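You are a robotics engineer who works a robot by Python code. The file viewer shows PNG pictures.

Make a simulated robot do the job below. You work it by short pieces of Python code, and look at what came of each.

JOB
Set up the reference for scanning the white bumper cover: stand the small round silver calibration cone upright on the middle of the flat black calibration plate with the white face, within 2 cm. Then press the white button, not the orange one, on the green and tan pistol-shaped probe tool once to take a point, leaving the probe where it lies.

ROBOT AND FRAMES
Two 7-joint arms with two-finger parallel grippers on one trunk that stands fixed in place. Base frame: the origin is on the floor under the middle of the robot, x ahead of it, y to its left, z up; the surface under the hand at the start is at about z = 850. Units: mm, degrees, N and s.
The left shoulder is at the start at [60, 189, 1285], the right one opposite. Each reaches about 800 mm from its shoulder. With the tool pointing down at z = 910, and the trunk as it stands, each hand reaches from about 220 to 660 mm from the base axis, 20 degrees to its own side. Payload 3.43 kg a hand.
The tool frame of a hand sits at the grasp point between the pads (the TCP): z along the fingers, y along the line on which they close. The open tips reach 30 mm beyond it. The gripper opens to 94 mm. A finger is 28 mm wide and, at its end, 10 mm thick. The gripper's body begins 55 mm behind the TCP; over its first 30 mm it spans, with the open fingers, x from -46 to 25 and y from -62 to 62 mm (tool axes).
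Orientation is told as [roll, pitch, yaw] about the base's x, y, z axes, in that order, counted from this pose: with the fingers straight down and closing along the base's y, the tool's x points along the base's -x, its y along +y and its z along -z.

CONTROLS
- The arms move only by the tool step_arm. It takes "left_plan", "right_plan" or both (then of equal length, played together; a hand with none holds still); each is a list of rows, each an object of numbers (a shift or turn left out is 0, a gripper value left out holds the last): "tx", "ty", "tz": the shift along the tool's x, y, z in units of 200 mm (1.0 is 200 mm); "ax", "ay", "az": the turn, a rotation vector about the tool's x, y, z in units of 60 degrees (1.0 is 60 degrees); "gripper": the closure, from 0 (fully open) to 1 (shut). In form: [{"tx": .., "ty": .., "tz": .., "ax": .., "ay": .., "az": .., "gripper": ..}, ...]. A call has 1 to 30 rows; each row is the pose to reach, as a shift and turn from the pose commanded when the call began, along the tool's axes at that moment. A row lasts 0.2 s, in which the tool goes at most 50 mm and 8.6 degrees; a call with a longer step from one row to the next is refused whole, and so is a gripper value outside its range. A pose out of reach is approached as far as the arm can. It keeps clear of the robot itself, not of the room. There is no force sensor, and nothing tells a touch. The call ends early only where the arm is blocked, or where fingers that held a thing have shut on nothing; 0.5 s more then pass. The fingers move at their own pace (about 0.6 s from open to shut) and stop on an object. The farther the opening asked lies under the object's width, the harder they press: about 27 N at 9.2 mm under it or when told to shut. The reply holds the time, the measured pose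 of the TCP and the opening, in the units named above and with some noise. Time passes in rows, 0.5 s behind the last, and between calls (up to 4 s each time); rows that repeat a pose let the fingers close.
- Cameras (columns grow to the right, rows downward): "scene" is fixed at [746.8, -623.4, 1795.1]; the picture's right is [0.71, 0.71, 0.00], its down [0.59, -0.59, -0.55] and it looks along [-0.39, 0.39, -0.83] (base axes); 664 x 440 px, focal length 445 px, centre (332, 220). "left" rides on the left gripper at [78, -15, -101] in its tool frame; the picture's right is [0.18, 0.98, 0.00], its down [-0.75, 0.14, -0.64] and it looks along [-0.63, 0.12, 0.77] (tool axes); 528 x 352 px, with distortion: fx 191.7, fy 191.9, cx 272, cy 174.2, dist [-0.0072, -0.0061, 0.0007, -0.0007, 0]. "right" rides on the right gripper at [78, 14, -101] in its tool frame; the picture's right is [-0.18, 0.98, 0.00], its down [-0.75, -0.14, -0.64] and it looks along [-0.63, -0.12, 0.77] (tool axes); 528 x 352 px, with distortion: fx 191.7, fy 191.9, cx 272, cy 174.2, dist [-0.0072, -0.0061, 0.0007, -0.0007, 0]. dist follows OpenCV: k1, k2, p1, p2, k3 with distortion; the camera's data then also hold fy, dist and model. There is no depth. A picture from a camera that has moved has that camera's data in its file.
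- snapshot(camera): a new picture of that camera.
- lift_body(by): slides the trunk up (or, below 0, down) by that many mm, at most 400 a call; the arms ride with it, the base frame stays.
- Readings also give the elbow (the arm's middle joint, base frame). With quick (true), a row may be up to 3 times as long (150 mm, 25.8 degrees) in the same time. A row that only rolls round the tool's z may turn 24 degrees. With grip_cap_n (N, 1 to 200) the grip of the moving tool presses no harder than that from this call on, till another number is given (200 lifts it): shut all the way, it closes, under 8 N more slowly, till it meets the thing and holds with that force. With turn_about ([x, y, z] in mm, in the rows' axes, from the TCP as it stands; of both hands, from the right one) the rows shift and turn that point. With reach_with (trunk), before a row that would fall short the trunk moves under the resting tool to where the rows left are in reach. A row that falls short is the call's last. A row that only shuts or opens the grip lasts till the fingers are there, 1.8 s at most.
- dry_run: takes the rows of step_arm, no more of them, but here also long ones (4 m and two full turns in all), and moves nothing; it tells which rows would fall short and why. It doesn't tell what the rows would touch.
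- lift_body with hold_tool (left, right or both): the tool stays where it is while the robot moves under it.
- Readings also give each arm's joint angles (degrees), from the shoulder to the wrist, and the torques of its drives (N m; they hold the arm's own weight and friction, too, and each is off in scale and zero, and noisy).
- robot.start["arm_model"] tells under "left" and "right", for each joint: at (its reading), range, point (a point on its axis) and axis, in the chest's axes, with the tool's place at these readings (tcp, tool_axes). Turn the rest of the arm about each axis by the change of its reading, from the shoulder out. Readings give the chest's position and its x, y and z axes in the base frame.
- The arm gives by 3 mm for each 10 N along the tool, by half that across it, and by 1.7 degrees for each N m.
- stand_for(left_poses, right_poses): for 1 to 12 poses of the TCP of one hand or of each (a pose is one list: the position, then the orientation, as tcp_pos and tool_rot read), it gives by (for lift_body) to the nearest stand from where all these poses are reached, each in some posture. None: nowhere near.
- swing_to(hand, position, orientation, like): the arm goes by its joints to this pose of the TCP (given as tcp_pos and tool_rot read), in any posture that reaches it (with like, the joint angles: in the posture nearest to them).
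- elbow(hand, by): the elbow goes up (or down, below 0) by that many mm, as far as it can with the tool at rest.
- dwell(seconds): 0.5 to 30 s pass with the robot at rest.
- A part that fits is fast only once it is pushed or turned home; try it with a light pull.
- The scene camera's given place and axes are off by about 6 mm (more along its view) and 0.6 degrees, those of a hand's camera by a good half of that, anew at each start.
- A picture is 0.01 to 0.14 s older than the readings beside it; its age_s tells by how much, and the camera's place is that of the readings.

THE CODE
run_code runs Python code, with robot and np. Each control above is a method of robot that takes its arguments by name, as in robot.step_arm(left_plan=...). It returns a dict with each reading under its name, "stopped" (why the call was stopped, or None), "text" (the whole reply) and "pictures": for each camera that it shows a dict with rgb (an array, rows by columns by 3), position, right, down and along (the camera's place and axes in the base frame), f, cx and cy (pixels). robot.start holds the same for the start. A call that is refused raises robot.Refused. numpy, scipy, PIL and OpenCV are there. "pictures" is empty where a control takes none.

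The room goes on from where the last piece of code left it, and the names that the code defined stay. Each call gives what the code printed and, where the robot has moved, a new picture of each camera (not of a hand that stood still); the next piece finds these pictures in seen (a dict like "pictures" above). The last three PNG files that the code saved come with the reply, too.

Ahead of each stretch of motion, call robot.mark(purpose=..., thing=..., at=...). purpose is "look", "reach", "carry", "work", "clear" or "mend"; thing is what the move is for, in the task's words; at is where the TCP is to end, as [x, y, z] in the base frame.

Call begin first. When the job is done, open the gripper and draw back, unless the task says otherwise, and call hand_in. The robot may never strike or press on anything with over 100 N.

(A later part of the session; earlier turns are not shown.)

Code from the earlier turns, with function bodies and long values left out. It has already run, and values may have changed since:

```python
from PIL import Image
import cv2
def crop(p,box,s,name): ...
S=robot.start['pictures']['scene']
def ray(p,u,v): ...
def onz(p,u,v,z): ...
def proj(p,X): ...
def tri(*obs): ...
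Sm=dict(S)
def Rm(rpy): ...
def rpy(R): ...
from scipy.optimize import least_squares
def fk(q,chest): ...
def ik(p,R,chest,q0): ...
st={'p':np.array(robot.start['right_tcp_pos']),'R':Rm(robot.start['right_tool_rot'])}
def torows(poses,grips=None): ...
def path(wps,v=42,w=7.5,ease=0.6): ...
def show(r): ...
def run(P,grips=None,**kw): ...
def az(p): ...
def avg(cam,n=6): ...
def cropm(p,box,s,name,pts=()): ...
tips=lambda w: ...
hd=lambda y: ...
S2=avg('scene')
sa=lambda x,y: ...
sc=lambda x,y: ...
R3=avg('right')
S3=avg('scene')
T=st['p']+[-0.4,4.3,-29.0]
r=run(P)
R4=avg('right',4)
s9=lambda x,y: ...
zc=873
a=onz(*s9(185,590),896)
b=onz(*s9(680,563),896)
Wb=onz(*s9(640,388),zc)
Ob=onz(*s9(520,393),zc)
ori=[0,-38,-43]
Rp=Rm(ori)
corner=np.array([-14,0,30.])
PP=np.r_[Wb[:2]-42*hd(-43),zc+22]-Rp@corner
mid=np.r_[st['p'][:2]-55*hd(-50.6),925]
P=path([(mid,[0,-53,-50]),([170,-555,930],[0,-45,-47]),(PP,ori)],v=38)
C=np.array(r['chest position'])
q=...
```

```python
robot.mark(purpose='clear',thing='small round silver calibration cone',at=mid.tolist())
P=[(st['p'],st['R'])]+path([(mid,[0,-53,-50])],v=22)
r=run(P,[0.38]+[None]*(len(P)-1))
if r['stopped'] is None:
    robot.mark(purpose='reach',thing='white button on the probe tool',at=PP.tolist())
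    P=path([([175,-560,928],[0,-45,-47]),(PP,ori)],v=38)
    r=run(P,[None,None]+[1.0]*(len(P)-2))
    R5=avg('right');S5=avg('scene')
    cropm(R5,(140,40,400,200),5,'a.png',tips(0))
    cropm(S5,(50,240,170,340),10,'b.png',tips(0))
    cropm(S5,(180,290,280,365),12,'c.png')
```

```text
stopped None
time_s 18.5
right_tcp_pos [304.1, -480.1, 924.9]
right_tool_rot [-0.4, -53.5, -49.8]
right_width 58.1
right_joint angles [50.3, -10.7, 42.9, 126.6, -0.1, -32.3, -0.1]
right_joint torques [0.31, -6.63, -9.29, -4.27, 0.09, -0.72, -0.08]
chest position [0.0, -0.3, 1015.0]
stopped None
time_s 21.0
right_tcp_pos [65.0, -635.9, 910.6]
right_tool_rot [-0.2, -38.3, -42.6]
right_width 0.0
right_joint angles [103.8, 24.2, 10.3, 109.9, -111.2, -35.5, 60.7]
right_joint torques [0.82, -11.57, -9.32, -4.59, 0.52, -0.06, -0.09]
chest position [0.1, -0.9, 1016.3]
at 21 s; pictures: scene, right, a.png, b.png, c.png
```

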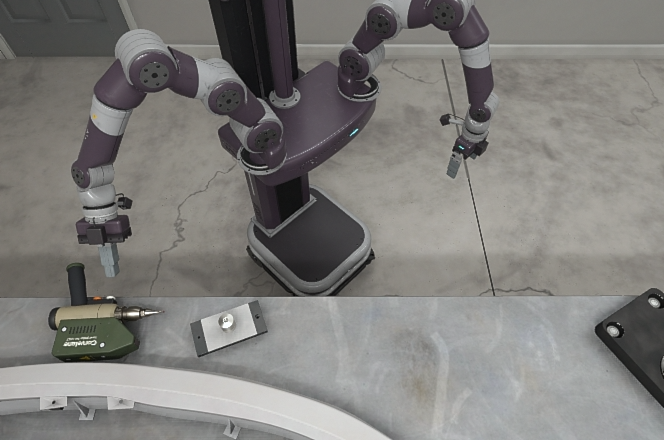

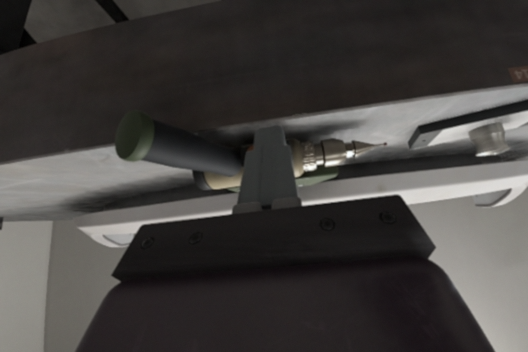

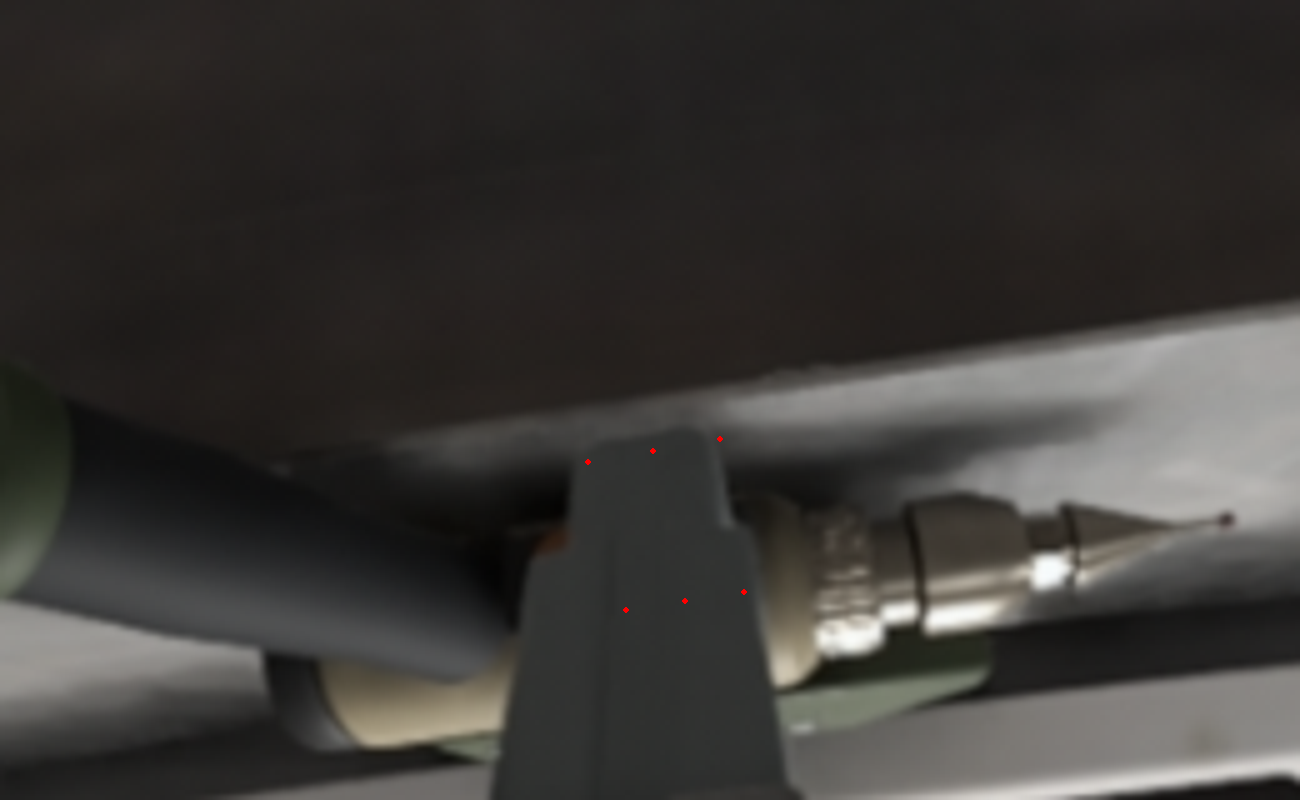

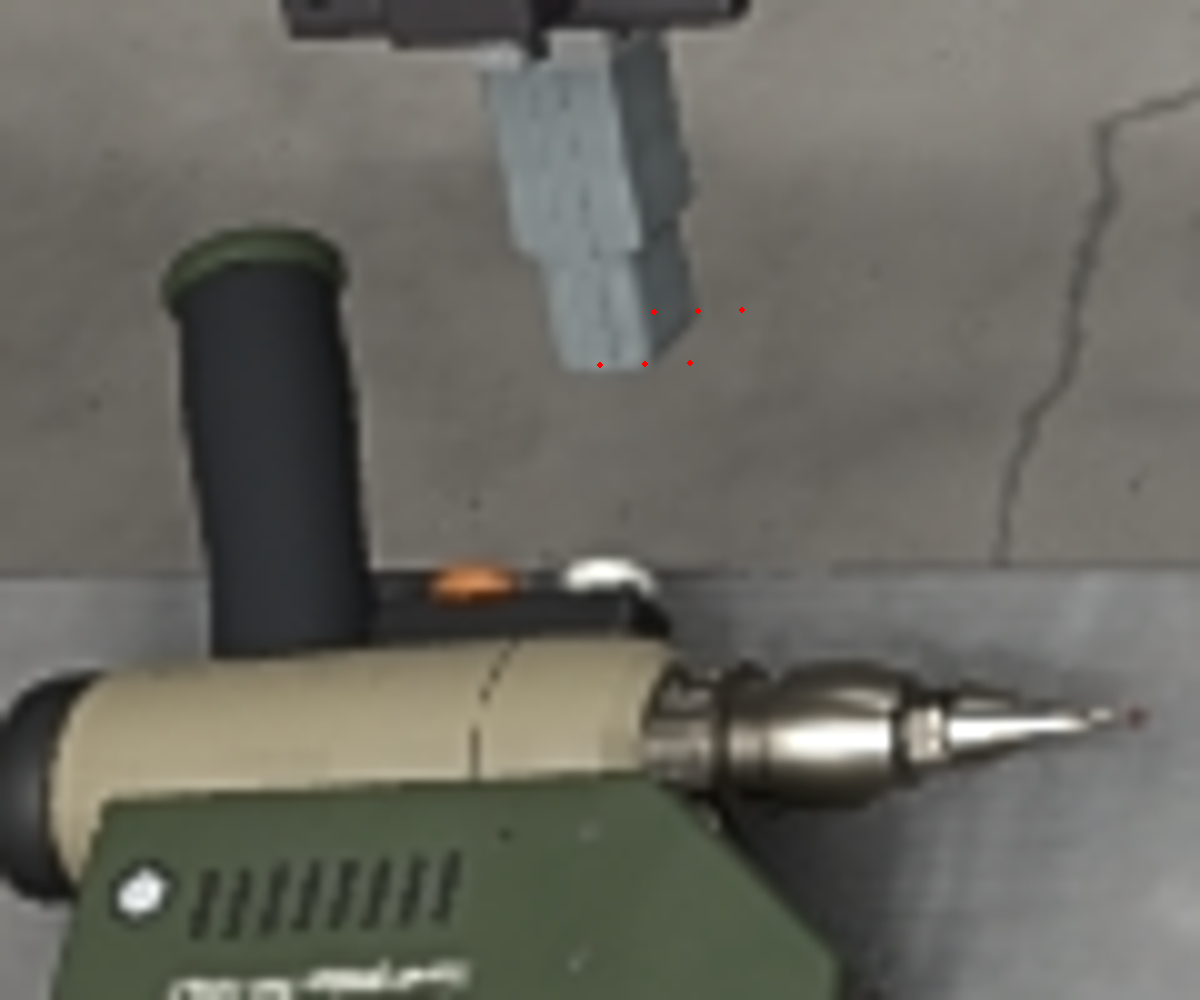

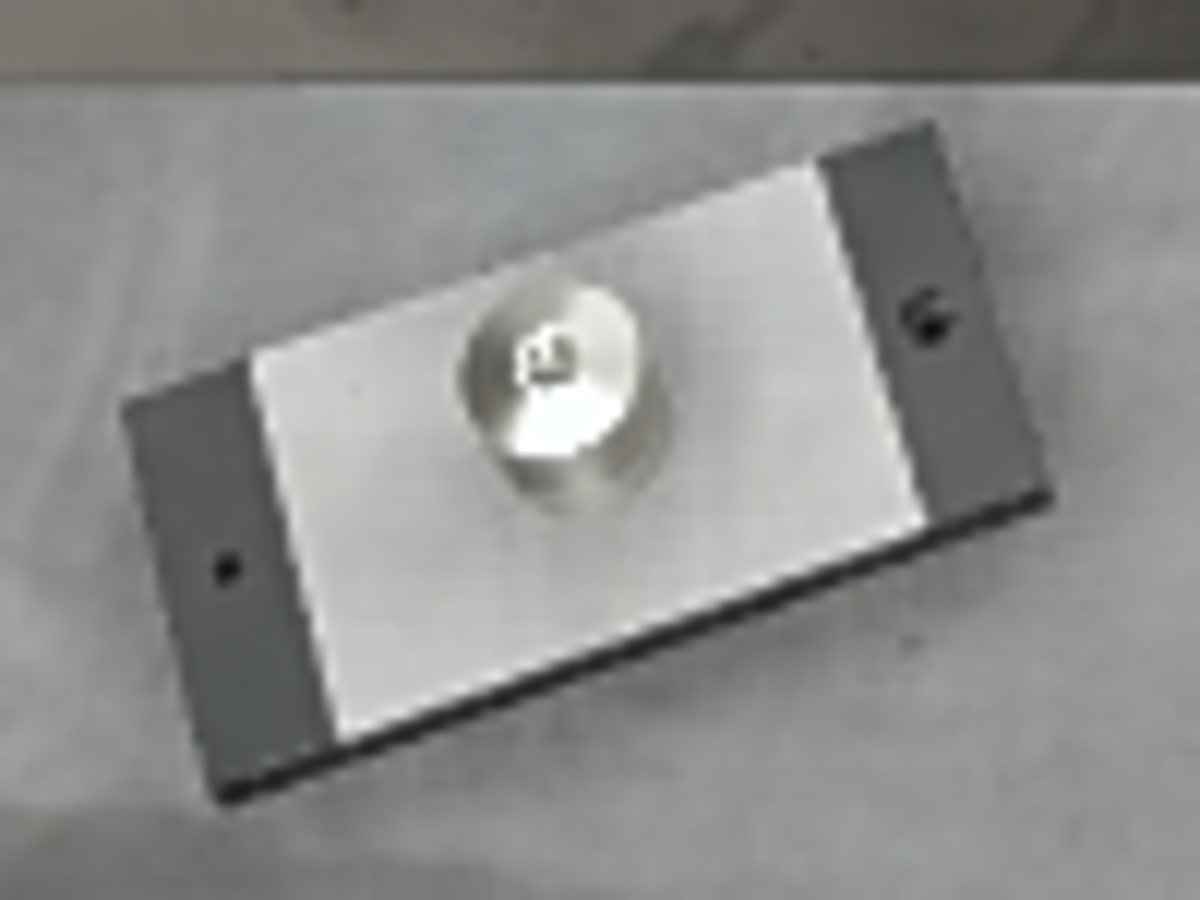

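```python
Rb=dict(R5);Rb['rgb']=np.clip(255*(R5['rgb']/255)**0.55,0,255)
cropm(Rb,(105,100,275,205),8,'a.png')
cropm(Rb,(225,115,325,195),13,'b.png')
cropm(S5,(85,287,125,310),32,'c.png')
```

```text
at 21 s; pictures: a.png, b.png, c.png
```

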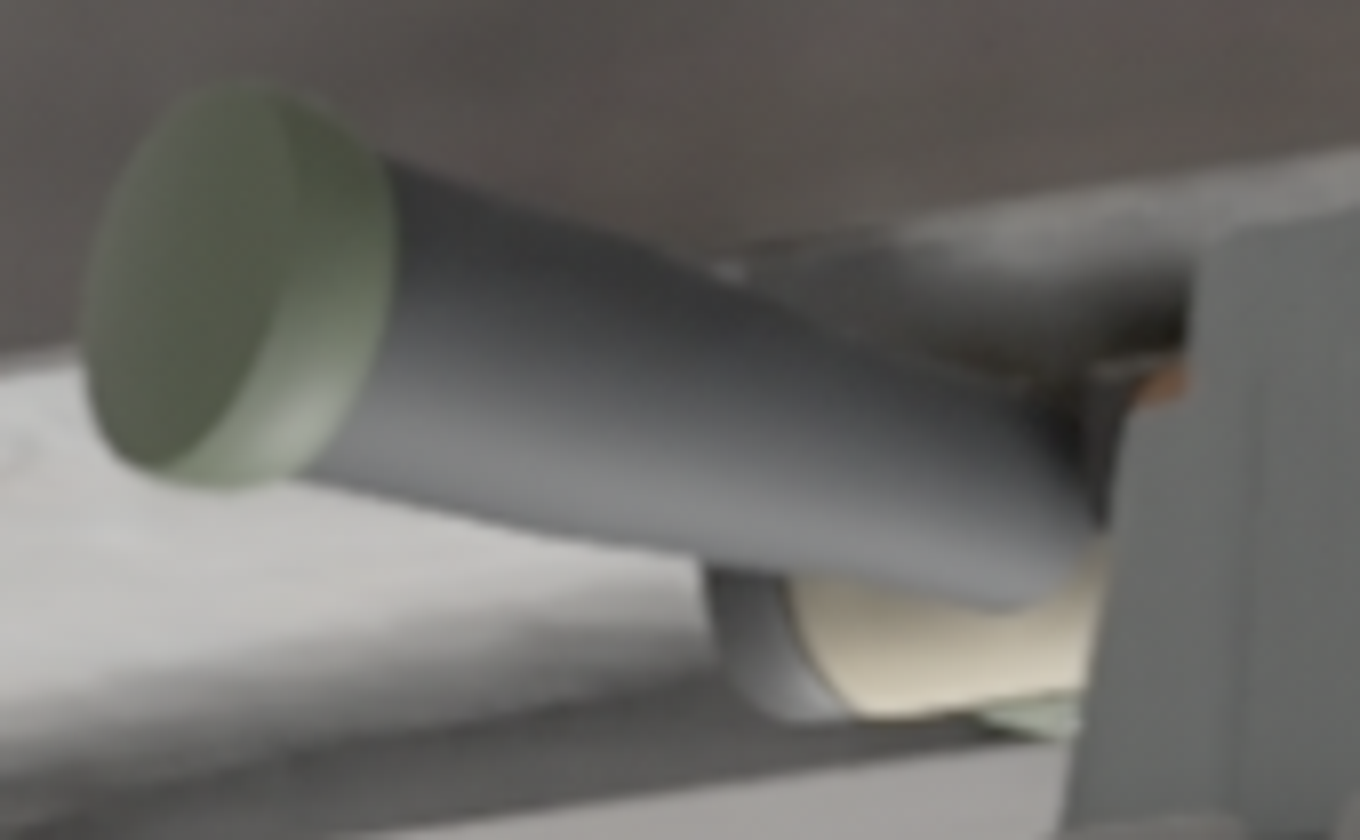

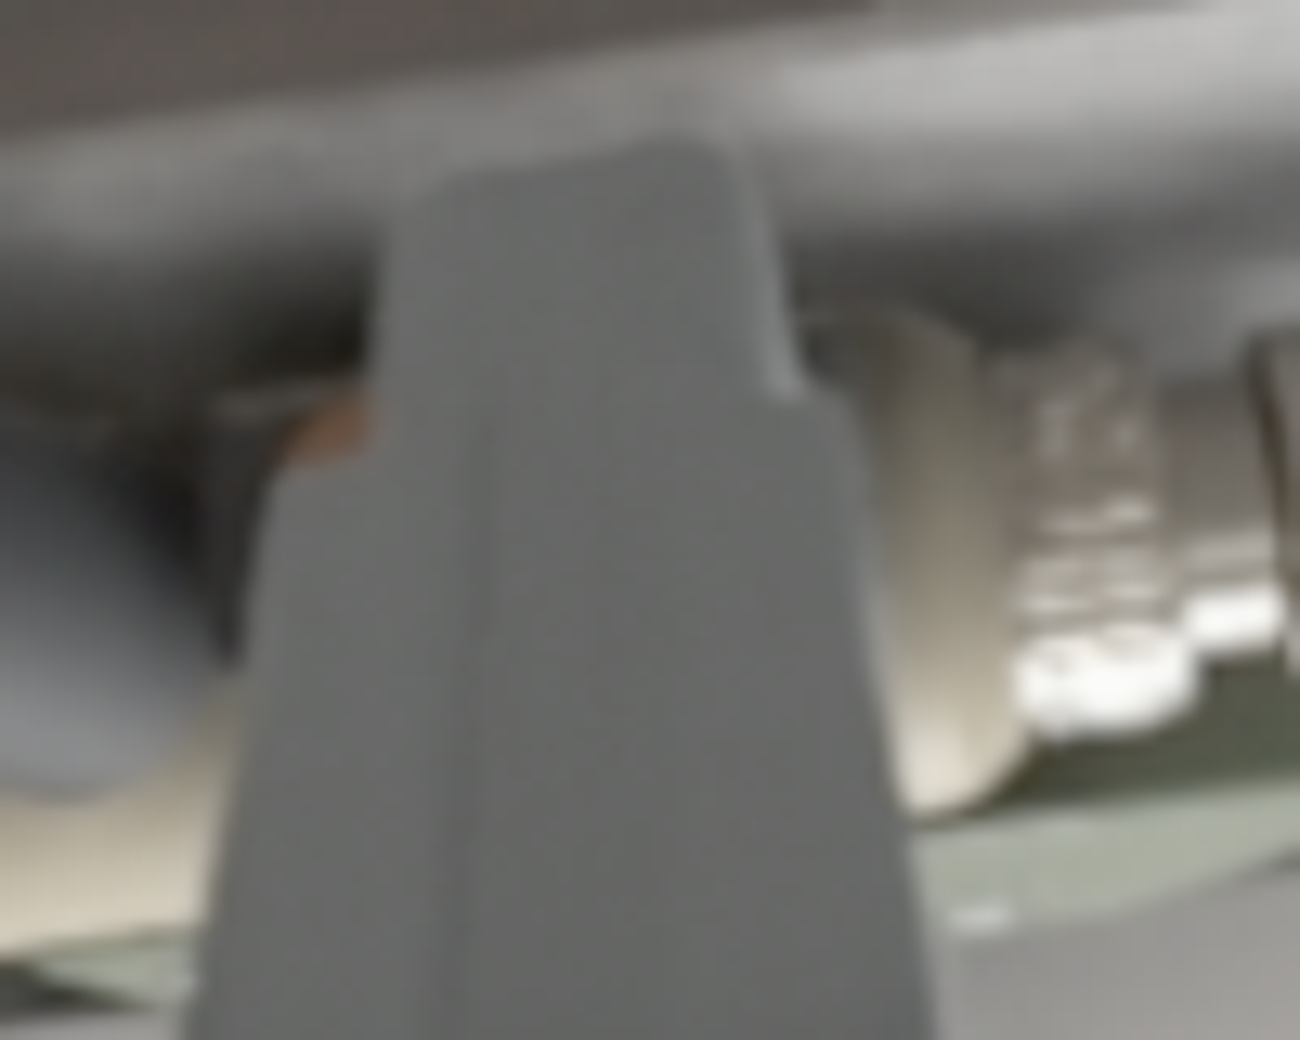

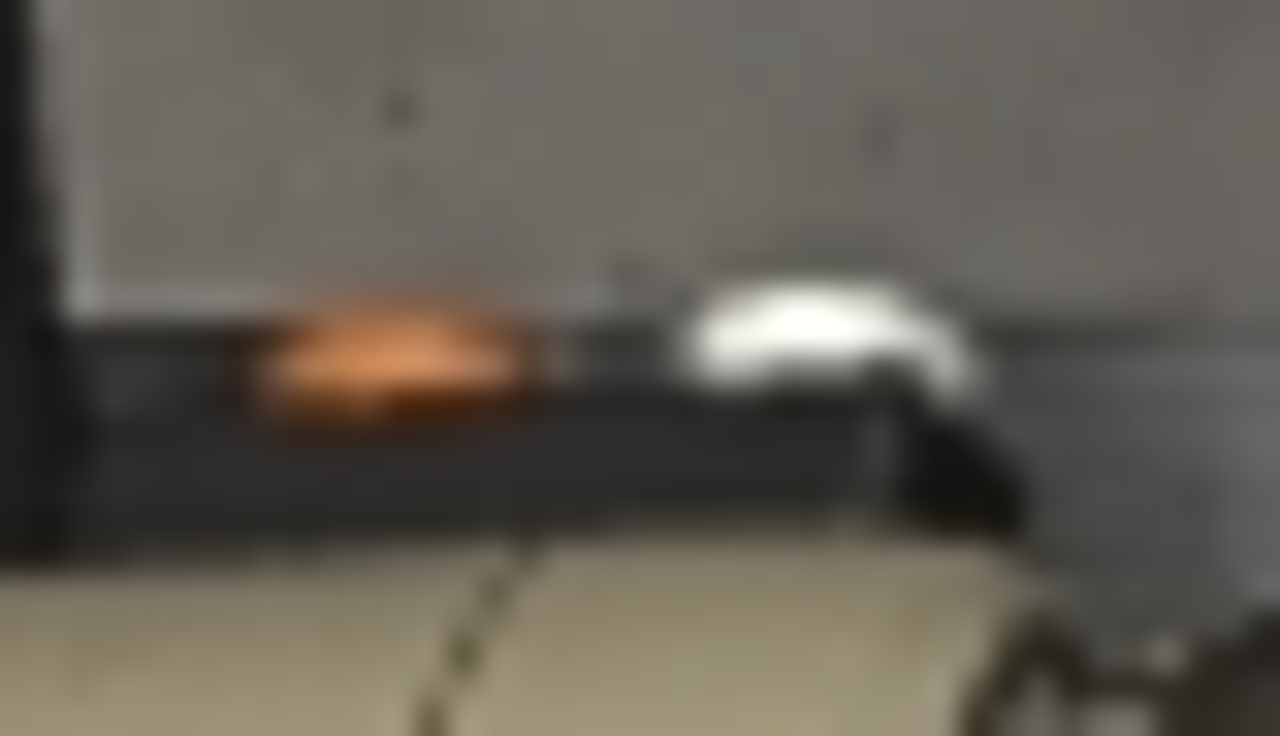

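```python
mp=np.array(r['right_tcp_pos']);mR=Rm(r['right_tool_rot'])
off=proj(S5,mp+mR@corner)-np.array([50+606/10-.5,240+371/10-.5]);print('scene off',off,'corner',mp+mR@corner)
Sc=dict(S5);Sc['cx']-=off[0];Sc['cy']-=off[1]
Rc=dict(Rb);Rc['cx']-=2.5;Rc['cy']-=2.5
print('ruby',tri((Rc,140+1225/5-.5,40+519/5-.5),(Sc,50+1135/10-.5,240+716/10-.5)))
print('handle end',tri((Rc,105+235/8-.5,100+287/8-.5),(Sc,50+256/10-.5,240+282/10-.5)))
print('dot',tri((Rc,225+980/13-.5,115+916/13-.5),(Sc,40+560/9-.5,255+808/9-.5)))
ax=np.r_[hd(49),0];nb=np.r_[hd(-41),0];up=np.array([0,0,1.])
th=np.linspace(0,2*np.pi,72)
disc=lambda c,rad:c+rad*(np.outer(np.cos(th),ax)+np.outer(np.sin(th),up))
def fit(z,umid,vtop,rad=8.5):
    def f(x):
        uv=proj(Sc,disc(np.r_[x,z],rad))+.5
        return [(uv[:,0].min()+uv[:,0].max())/2-umid,uv[:,1].min()-vtop]
    return np.r_[least_squares(f,Wb[:2]).x,z]
for z in (870,873,876):
    w=fit(z,111.1,295.8);o=fit(z,97.5,296.4);uv=proj(Rc,disc(o,8.5))+.5
    print(z,w,o,'orange top',(uv[:,1].min()-115)*13,'left',(uv[:,0].min()-225)*13)
w=fit(873,111.1,295.8);o=fit(873,97.5,296.4)
cropm(Rc,(225,115,325,195),13,'b.png',list(disc(w,8.5)[::3])+list(disc(o,8.5)[::3]))
print('edge',onz(Rc,225+300/13,115+115/13,849),onz(Sc,120,296.5,849))
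```

```text
scene off [ 3.5 -1. ] corner [  86.7 -656.   895.7]
ruby (array([ 228.9, -617.2,  875.8]), [0.5, 0.5])
handle end (array([  -6.5, -702.4,  873.6]), [0.7, 0.7])
dot (array([ 216.6, -745.8,  901.7]), [0.5, 0.5])
870 [ 113.9 -681.9  870. ] [  93.7 -704.2  870. ] orange top 345.16165678066 left 190.75515366641196
873 [ 115.9 -681.8  873. ] [  95.8 -704.   873. ] orange top 381.53369296851605 left 217.51831512883365
876 [ 118.  -681.6  876. ] [  98.  -703.7  876. ] orange top 417.7309634531289 left 244.1511210613932
edge [  88.2 -689.6  849. ] [ 113.9 -667.6  849. ]
at 21 s; pictures: b.png
```

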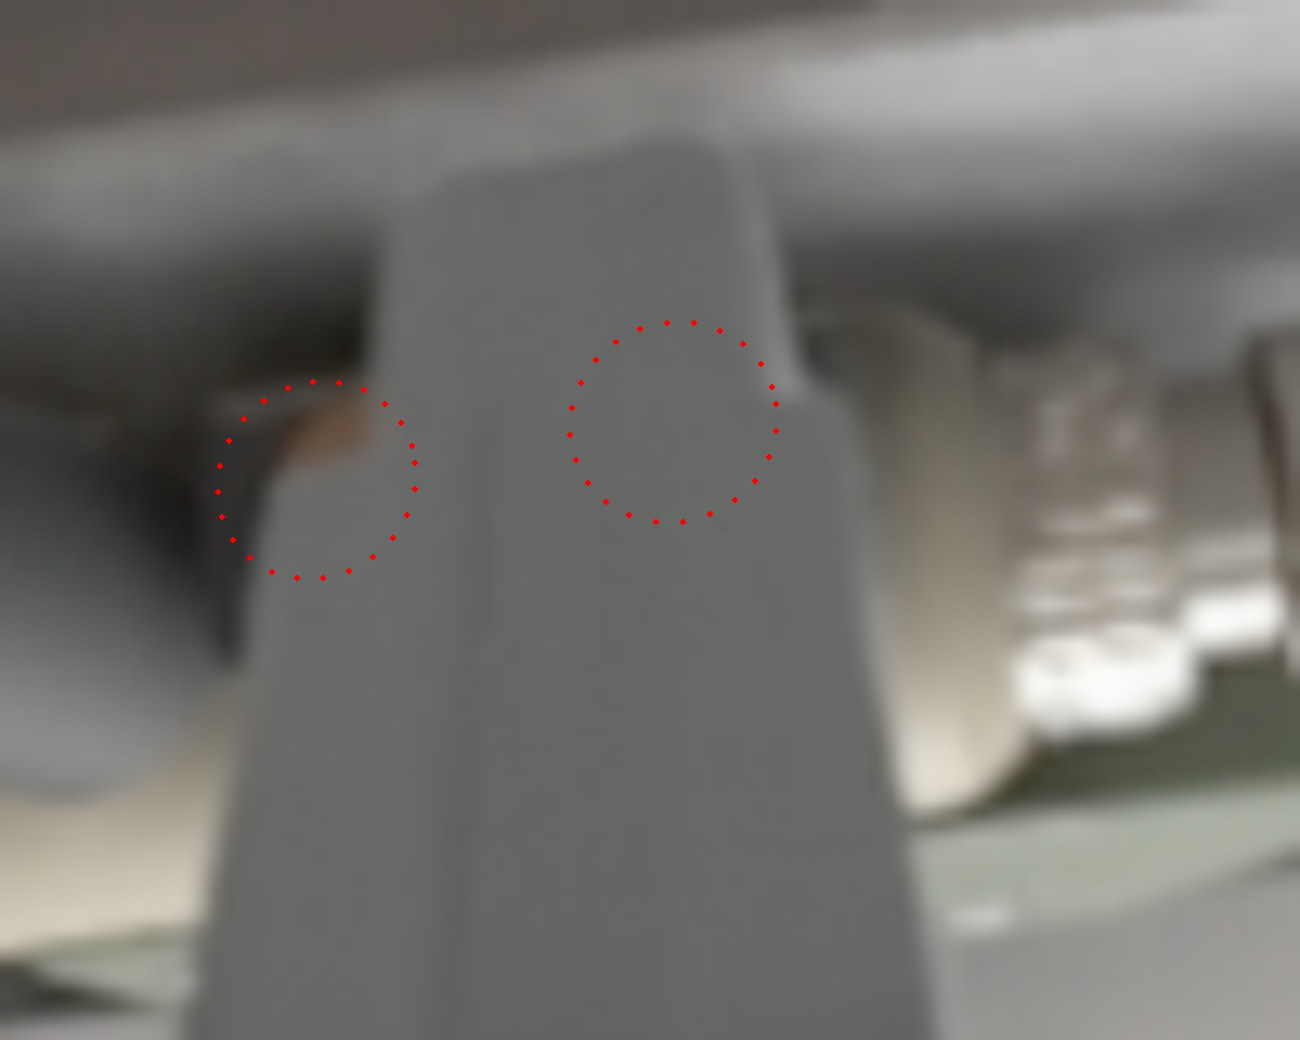

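```python
Wf=np.array([117.7,-680.8,874.3]);ori=[0,-38,-41];Rp=Rm(ori)
T=Wf-5*nb-Rp@corner
robot.mark(purpose='reach',thing='white button on the probe tool',at=T.tolist())
P=path([(T-12*nb+[0,0,3],ori),(T,ori)],v=12)
r=run(P)
print('corner',np.array(r['right_tcp_pos'])+Rm(r['right_tool_rot'])@corner)
R6=avg('right');S6=avg('scene')
def bright(p):
    q=dict(p);q['rgb']=np.clip(255*(p['rgb']/255)**0.55,0,255);return q
cropm(bright(R6),(190,80,350,200),8,'a.png')
cropm(S6,(80,275,135,315),22,'b.png')
```

```text
stopped None
time_s 22.4
right_tcp_pos [90.8, -657.7, 889.9]
right_tool_rot [-0.2, -38.1, -41.1]
right_width 0.0
right_joint angles [99.5, 29.5, 10.4, 105.1, -109.5, -33.9, 61.0]
right_joint torques [0.74, -13.07, -9.72, -4.36, 0.49, -0.1, -0.08]
chest position [0.3, -1.0, 1016.2]
corner [ 113.  -677.2  874.9]
at 22 s; pictures: scene, right, a.png, b.png
```

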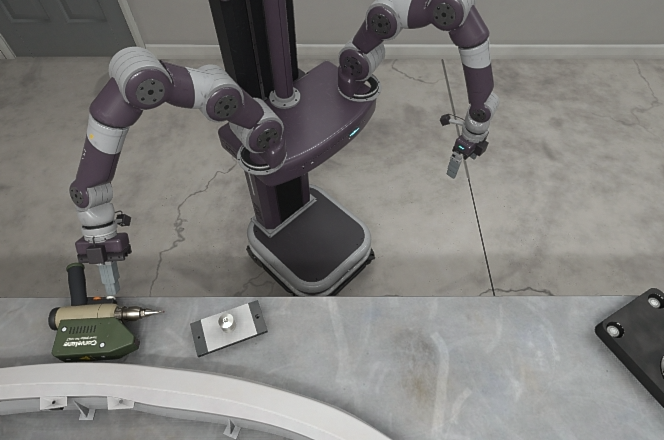

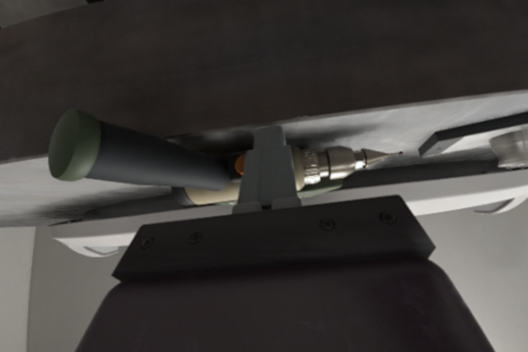

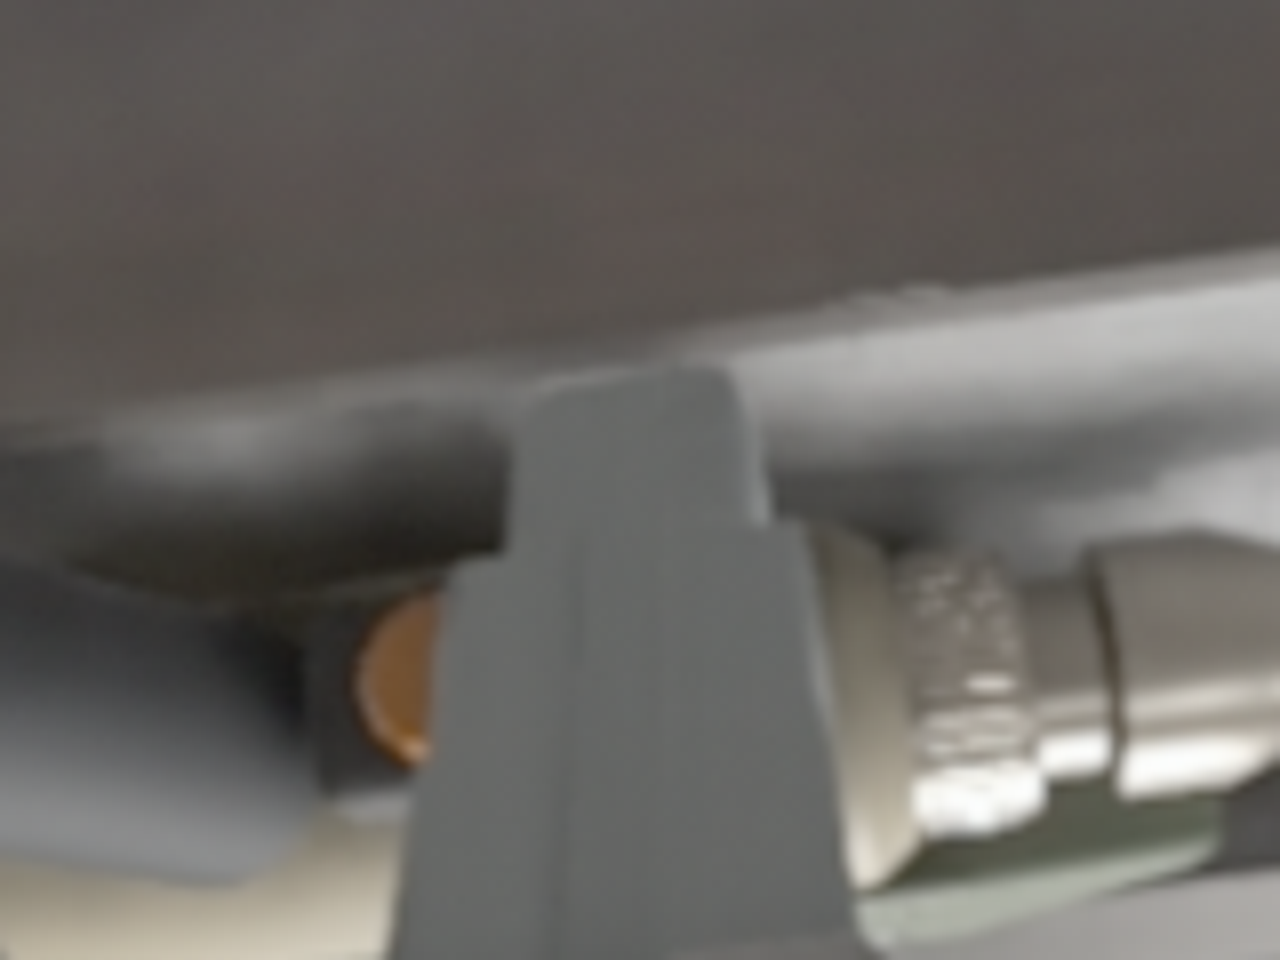

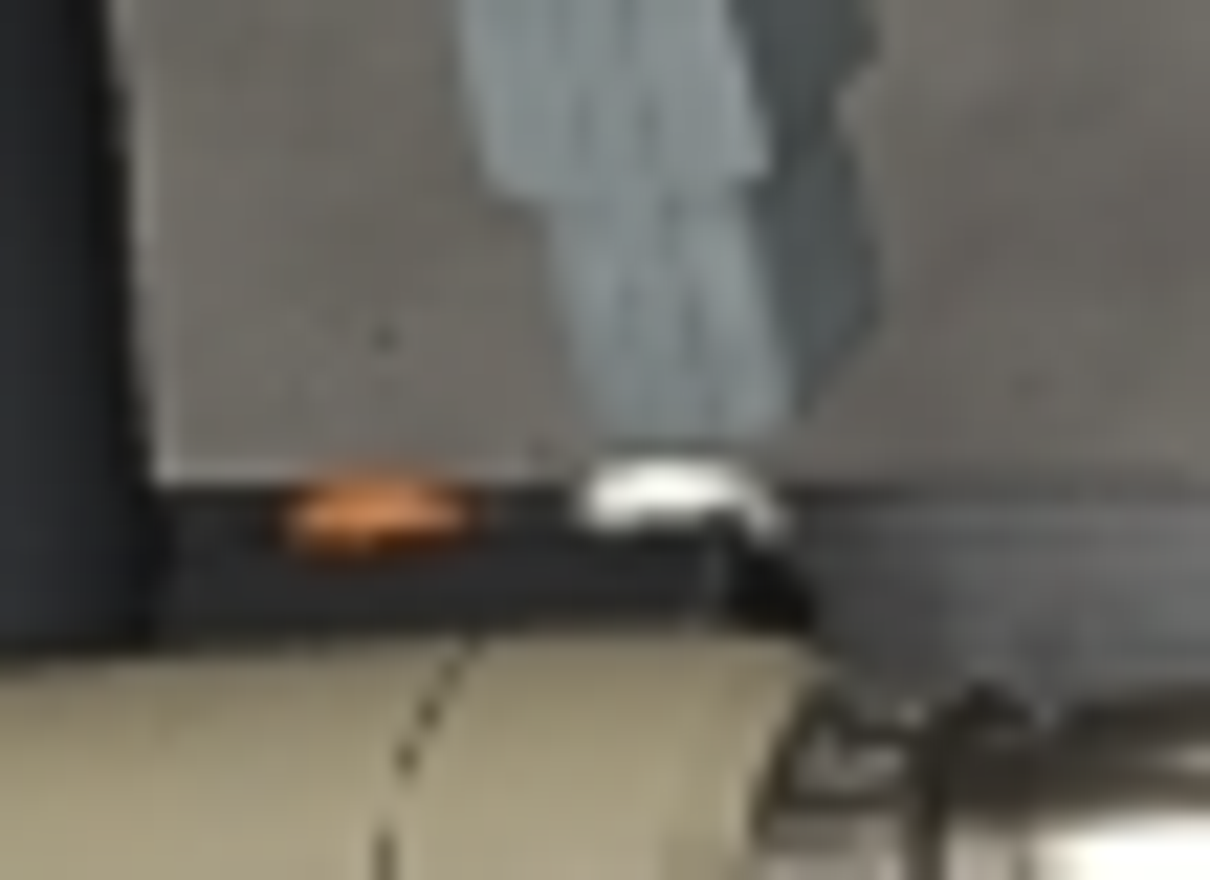

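```python
Rc=dict(R6);Rc['cx']-=2.5;Rc['cy']-=2.5
o,d=ray(Rc,190+437/8-.5,80+680/8-.5)
k=((Wf-o)@nb)/(d@nb);X=o+d*k;print('orange',X,'white',X+30*ax)
print('ruby',tri((Rc,400.5,152.5),(Sc,50+1135/10-.5,240+716/10-.5)))
print(np.round(S6['rgb'][293:303,104:119].mean(2)).astype(int))
```

```text
orange [  99.4 -701.8  875.5] white [ 119.1 -679.2  875.5]
ruby (array([ 228.9, -616.6,  875.7]), [1.1, 1.1])
[[106 107 111 121 125 123 127 126 117 132 135 117  83  96  94]
 [106 109 110 114 119 120 124 122 117 125 121 107  97  97  95]
 [ 95 102 108 106 101 103 106  99  99 102  99  98  98  97  97]
 [ 99  97  98 155 184 217 220 202 181 136  98  86  86  88  87]
 [ 45  54 114 212 236 242 245 239 213 171 133  65  47  50  55]
 [ 46  54 100 161 161 127 126 119  76  87 145 102  58  61  64]
 [ 41  39  42  55  53  39  40  42  45  39  83  75  55  59  61]
 [ 45  45  43  41  40  41  40  41  57  32  26  37  56  65  65]
 [ 45  45  44  45  43  43  42  46  56  31  20  23  38  56  62]
 [ 42  42  41  41  42  41  41  49  47  24  19  19  22  51  63]]
at 22 s; pictures: none, as the robot has not moved
```

```python
T=st['p']+11*nb
robot.mark(purpose='work',thing='white button on the probe tool',at=T.tolist())
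P=path([(T,ori)],v=3.5)
r=run(P)
print('corner',np.array(r['right_tcp_pos'])+Rm(r['right_tool_rot'])@corner)
R7=avg('right',3);S7=avg('scene',4)
cropm(bright(R7),(190,80,350,200),8,'a.png')
cropm(S7,(80,275,135,315),22,'b.png')
print(np.round(S7['rgb'][293:303,104:119].mean(2)).astype(int))
def shift(A,B,box):
    x0,y0,x1,y1=box
    a=A['rgb'][y0:y1,x0:x1].mean(2).astype(np.float32);b=B['rgb'][y0:y1,x0:x1].mean(2).astype(np.float32)
    M=np.eye(2,3,dtype=np.float32);cc,M=cv2.findTransformECC(a,b,M,cv2.MOTION_TRANSLATION,(3,100,1e-5),None,3)
    return [round(float(v),2) for v in M[:,2]]
print('probe shift px',shift(S6,S7,(58,320,125,356)),shift(S6,S7,(118,303,168,324)),shift(S6,S7,(91,294,103,303)))
```

```text
stopped None
time_s 23.6
right_tcp_pos [98.4, -665.5, 889.3]
right_tool_rot [-0.2, -38.1, -41.1]
right_width 0.0
right_joint angles [98.2, 30.7, 9.9, 103.8, -109.8, -33.4, 62.6]
right_joint torques [0.26, -13.03, -10.57, -5.08, 0.59, -0.31, -0.05]
chest position [0.1, -0.8, 1016.2]
corner [ 120.6 -685.   874.3]
[[112 127 132 127 131 128 117 133 137 122  88  80  82  82  75]
 [107 123 125 123 127 124 116 125 130 122  92  80  82  76  78]
 [103 119 120 120 124 125 118 118 120 120 100  81  80  74  94]
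 [ 95 114 116 122 122 122 112 110 117 120 107  82  75  83  96]
 [ 51  96 114 116  99 112 108 101 114 118 111  80  56  48  58]
 [ 58  79 109 120 140 166 152 144 142 122 110  66  55  59  65]
 [ 58  57 118 200 245 252 251 249 211 183 127  58  50  56  59]
 [ 42  36  41  68  84  85  85  85  72  79 123  79  56  61  63]
 [ 44  44  41  38  34  34  32  34  48  34  44  49  55  62  61]
 [ 46  45  45  44  43  42  42  42  56  34  21  27  39  64  62]]
probe shift px [-1.11, 1.57] [-0.36, 2.56] [0.51, 1.61]
at 24 s; pictures: scene, right, a.png, b.png
```

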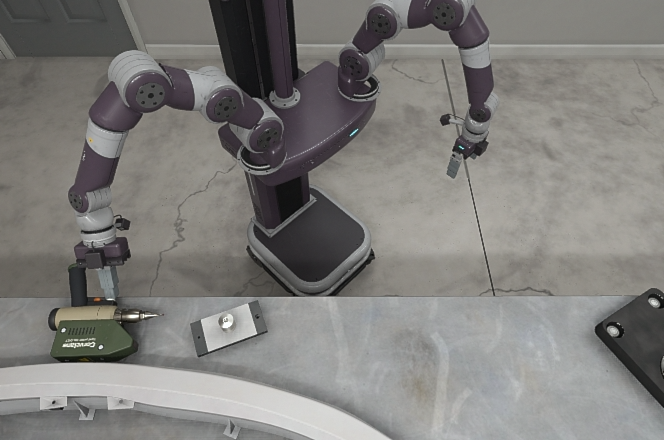

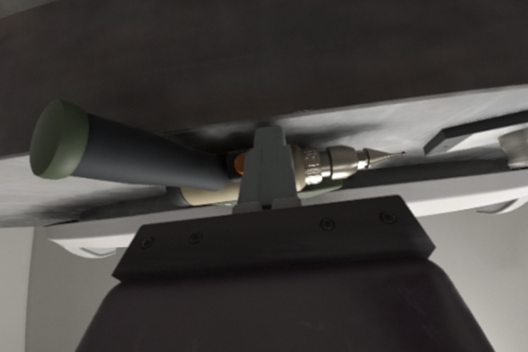

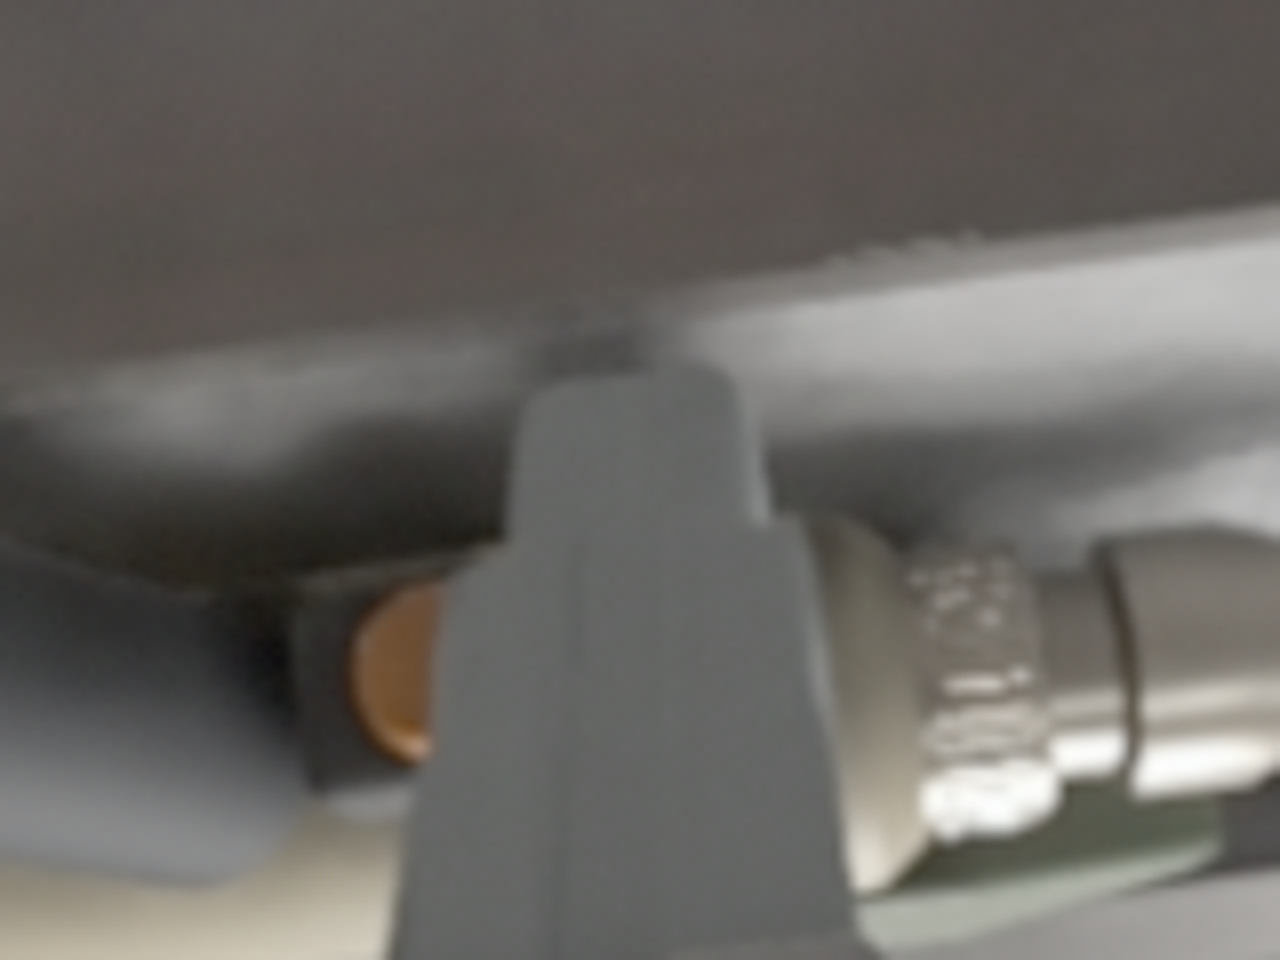

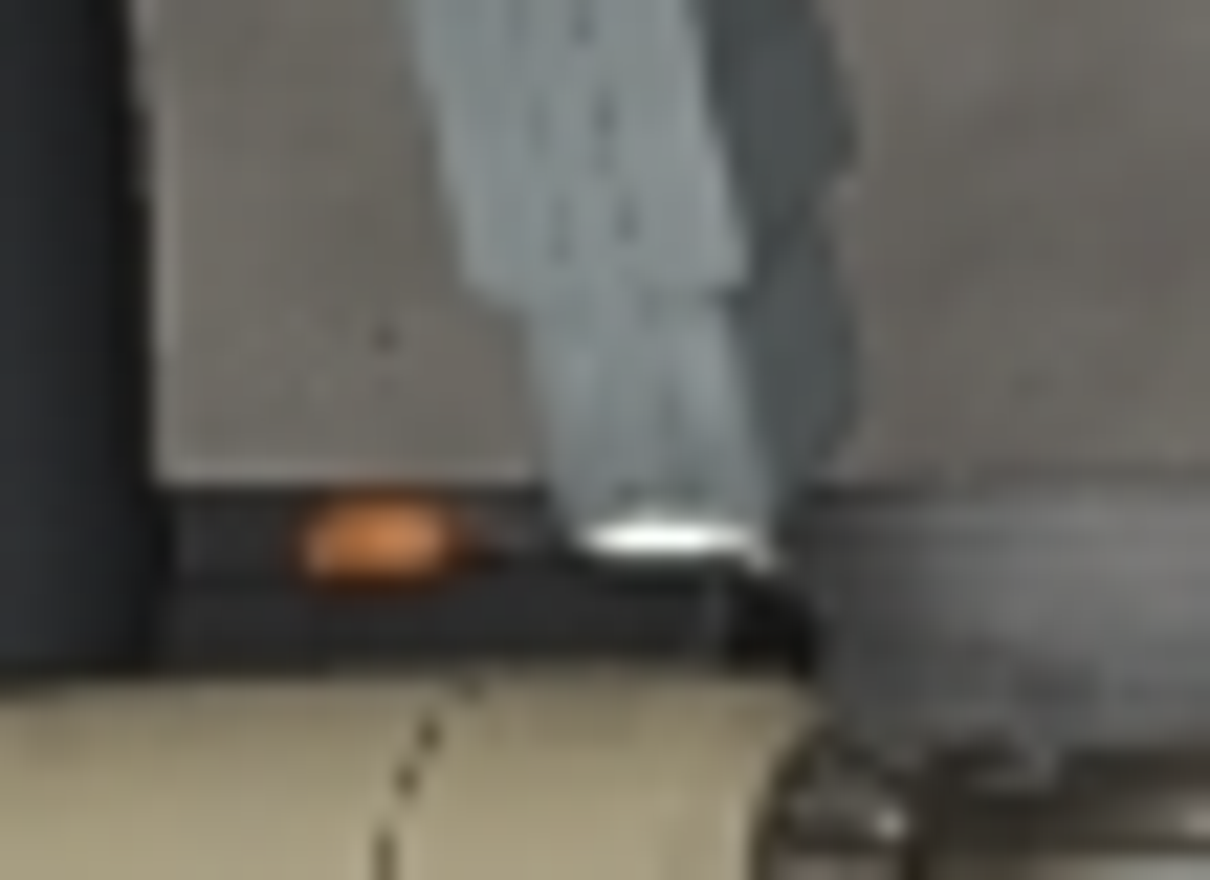

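```python
S8=avg('scene',12);R8=avg('right',6)
print('creep',shift(S7,S8,(58,320,125,356)))
print('px/mm',(proj(S,Wf+10*nb)-proj(S,Wf)).tolist())
for b in [(98,302,113,308),(91,294,103,303),(113,300,120,308),(92,305,108,316)]: print(b,shift(S6,S8,b))
for nm,p in (('start',Sm),('S5',S5),('S6',S6),('S8',S8)):
    print(nm,np.round(p['rgb'][293:308,109:112].mean((1,2))))
q=np.array(r['right_joint angles']);C=np.array(r['chest position'])
def cp(q):
    P_,R_,_=fk(q,C);return P_+R_@corner
J=np.array([(cp(q+np.eye(7)[i]*.01)-cp(q))/np.radians(.01)/1000 for i in range(7)])
dt=np.array(r['right_joint torques'])-[0.74,-13.07,-9.72,-4.36,0.49,-0.1,-0.08]
print((J@np.c_[nb,ax,up]).round(3).tolist(),dt.round(2).tolist())
wt=1/np.array([.2,.4,.3,.2,.05,.05,.05])
F=np.linalg.lstsq(J*wt[:,None],(dt+[0,.2,.08,.03,0,0,0])*wt,rcond=None)[0];print('force',F@np.c_[nb,ax,up])
a=Image.fromarray(S6['rgb'].astype(np.uint8)).crop((40,255,175,375)).resize((810,720),Image.BICUBIC)
b=Image.fromarray(S8['rgb'].astype(np.uint8)).crop((40,255,175,375)).resize((810,720),Image.BICUBIC)
im=Image.new('RGB',(1620,720));im.paste(a,(0,0));im.paste(b,(810,0));im.save('a.png')
```

```text
creep [-0.0, 0.0]
px/mm [-0.9085714438524803, 4.178833375396891]
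(98, 302, 113, 308) [0.75, 1.1]
(91, 294, 103, 303) [0.5, 1.6]
(113, 300, 120, 308) [0.08, 1.89]
(92, 305, 108, 316) [-4.25, -3.75]
start [108. 102. 110. 233. 251. 131.  44.  45.  48.  47.  76. 116. 126. 134.
 141.]
S5 [103.  96. 104. 227. 249. 128.  41.  42.  45.  44.  72. 112. 122. 130.
 137.]
S6 [125. 122. 103. 213. 242. 124.  40.  40.  44.  44.  71. 109. 120. 128.
 135.]
S8 [126. 121. 120. 115. 107. 155. 251.  85.  33.  42.  42.  42.  72. 107.
 119.]
[[-0.333, -0.37, -0.001], [-0.076, 0.12, -0.481], [-0.15, 0.234, -0.4], [-0.203, 0.316, -0.27], [0.086, -0.071, 0.076], [-0.081, -0.209, -0.072], [-0.0, -0.014, -0.0]] [-0.48, 0.04, -0.85, -0.72, 0.1, -0.21, 0.03]
force [1.3 0.2 0.7]
at 24 s; pictures: a.png
```

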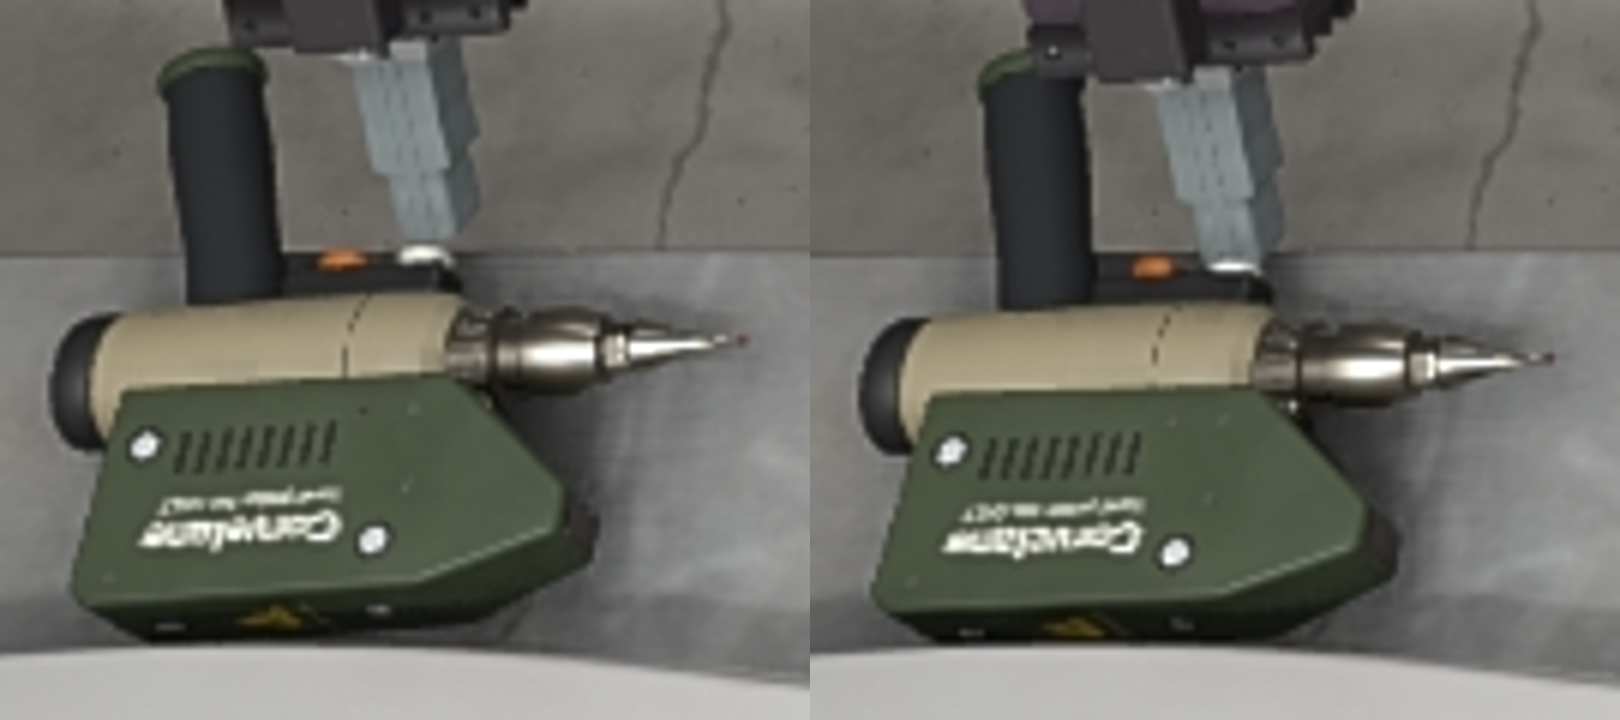

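```python
T=st['p']+2.0*nb-[0,0,2.8]
robot.mark(purpose='work',thing='white button on the probe tool',at=T.tolist())
r7=r
r=run(path([(T,ori)],v=2))
print('corner',np.array(r['right_tcp_pos'])+Rm(r['right_tool_rot'])@corner)
R9=avg('right',6);S9=avg('scene',10)
cropm(bright(R9),(190,80,350,200),8,'a.png')
cropm(S9,(80,275,135,315),22,'b.png')
print(np.round(S9['rgb'][295:309,104:119].mean(2)).astype(int))
print('probe shift px',shift(S8,S9,(58,320,125,356)),shift(S8,S9,(118,305,168,326)),shift(S8,S9,(91,297,103,304)),shift(S8,S9,(113,302,120,310)))
dt=np.array(r['right_joint torques'])-[0.74,-13.07,-9.72,-4.36,0.49,-0.1,-0.08]
F=np.linalg.lstsq(J*wt[:,None],(dt+[0,.2,.08,.03,0,0,0])*wt,rcond=None)[0];print('force',F@np.c_[nb,ax,up])
```

```text
stopped None
time_s 24.3
right_tcp_pos [101.3, -666.0, 887.5]
right_tool_rot [0.0, -38.1, -41.2]
right_width 0.0
right_joint angles [97.9, 30.9, 10.2, 103.6, -109.1, -33.1, 62.2]
right_joint torques [-0.07, -13.33, -10.33, -4.76, 0.58, -0.26, -0.04]
chest position [0.1, -0.9, 1016.3]
corner [ 123.5 -685.4  872.5]
[[ 96 119 122 128 123 123 124 117 128 130 111  83  80  82  78]
 [ 94 107 117 120 117 121 121 103 117 122 114  86  80  80  79]
 [ 51  86 115 116 114 117 118 105 113 119 119  93  78  72  59]
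 [ 59  61 110 111 111 110 115 112 112 115 119  96  74  67  68]
 [ 56  57  95 120 159 158 158 157 138 125 120  89  63  57  64]
 [ 58  54  92 196 245 248 204 221 210 211 160  82  52  64  68]
 [ 35  32  35  67  84  84  66  74  70  78 122 120  52  64  66]
 [ 44  44  41  37  34  34  32  34  45  37  42  67  52  66  64]
 [ 45  44  43  43  43  43  39  41  55  41  20  27  46  60  61]
 [ 42  42  41  41  41  42  39  42  54  35  23  23  25  49  63]
 [ 44  43  42  43  43  42  39  46  46  24  21  23  20  38  65]
 [ 86  86  85  85  84  76  70  74  66  50  50  49  27  37  66]
 [110 109 108 106 105 106 110 110 111 110 106  98  77  67  69]
 [118 117 116 116 116 115 120 118 117 111 111 104  93  89  83]]
probe shift px [-0.6, 0.79] [-0.17, 1.54] [0.44, 0.73] [0.17, 1.04]
force [ 1.8  0.2 -0.1]
at 24 s; pictures: scene, a.png, b.png
```

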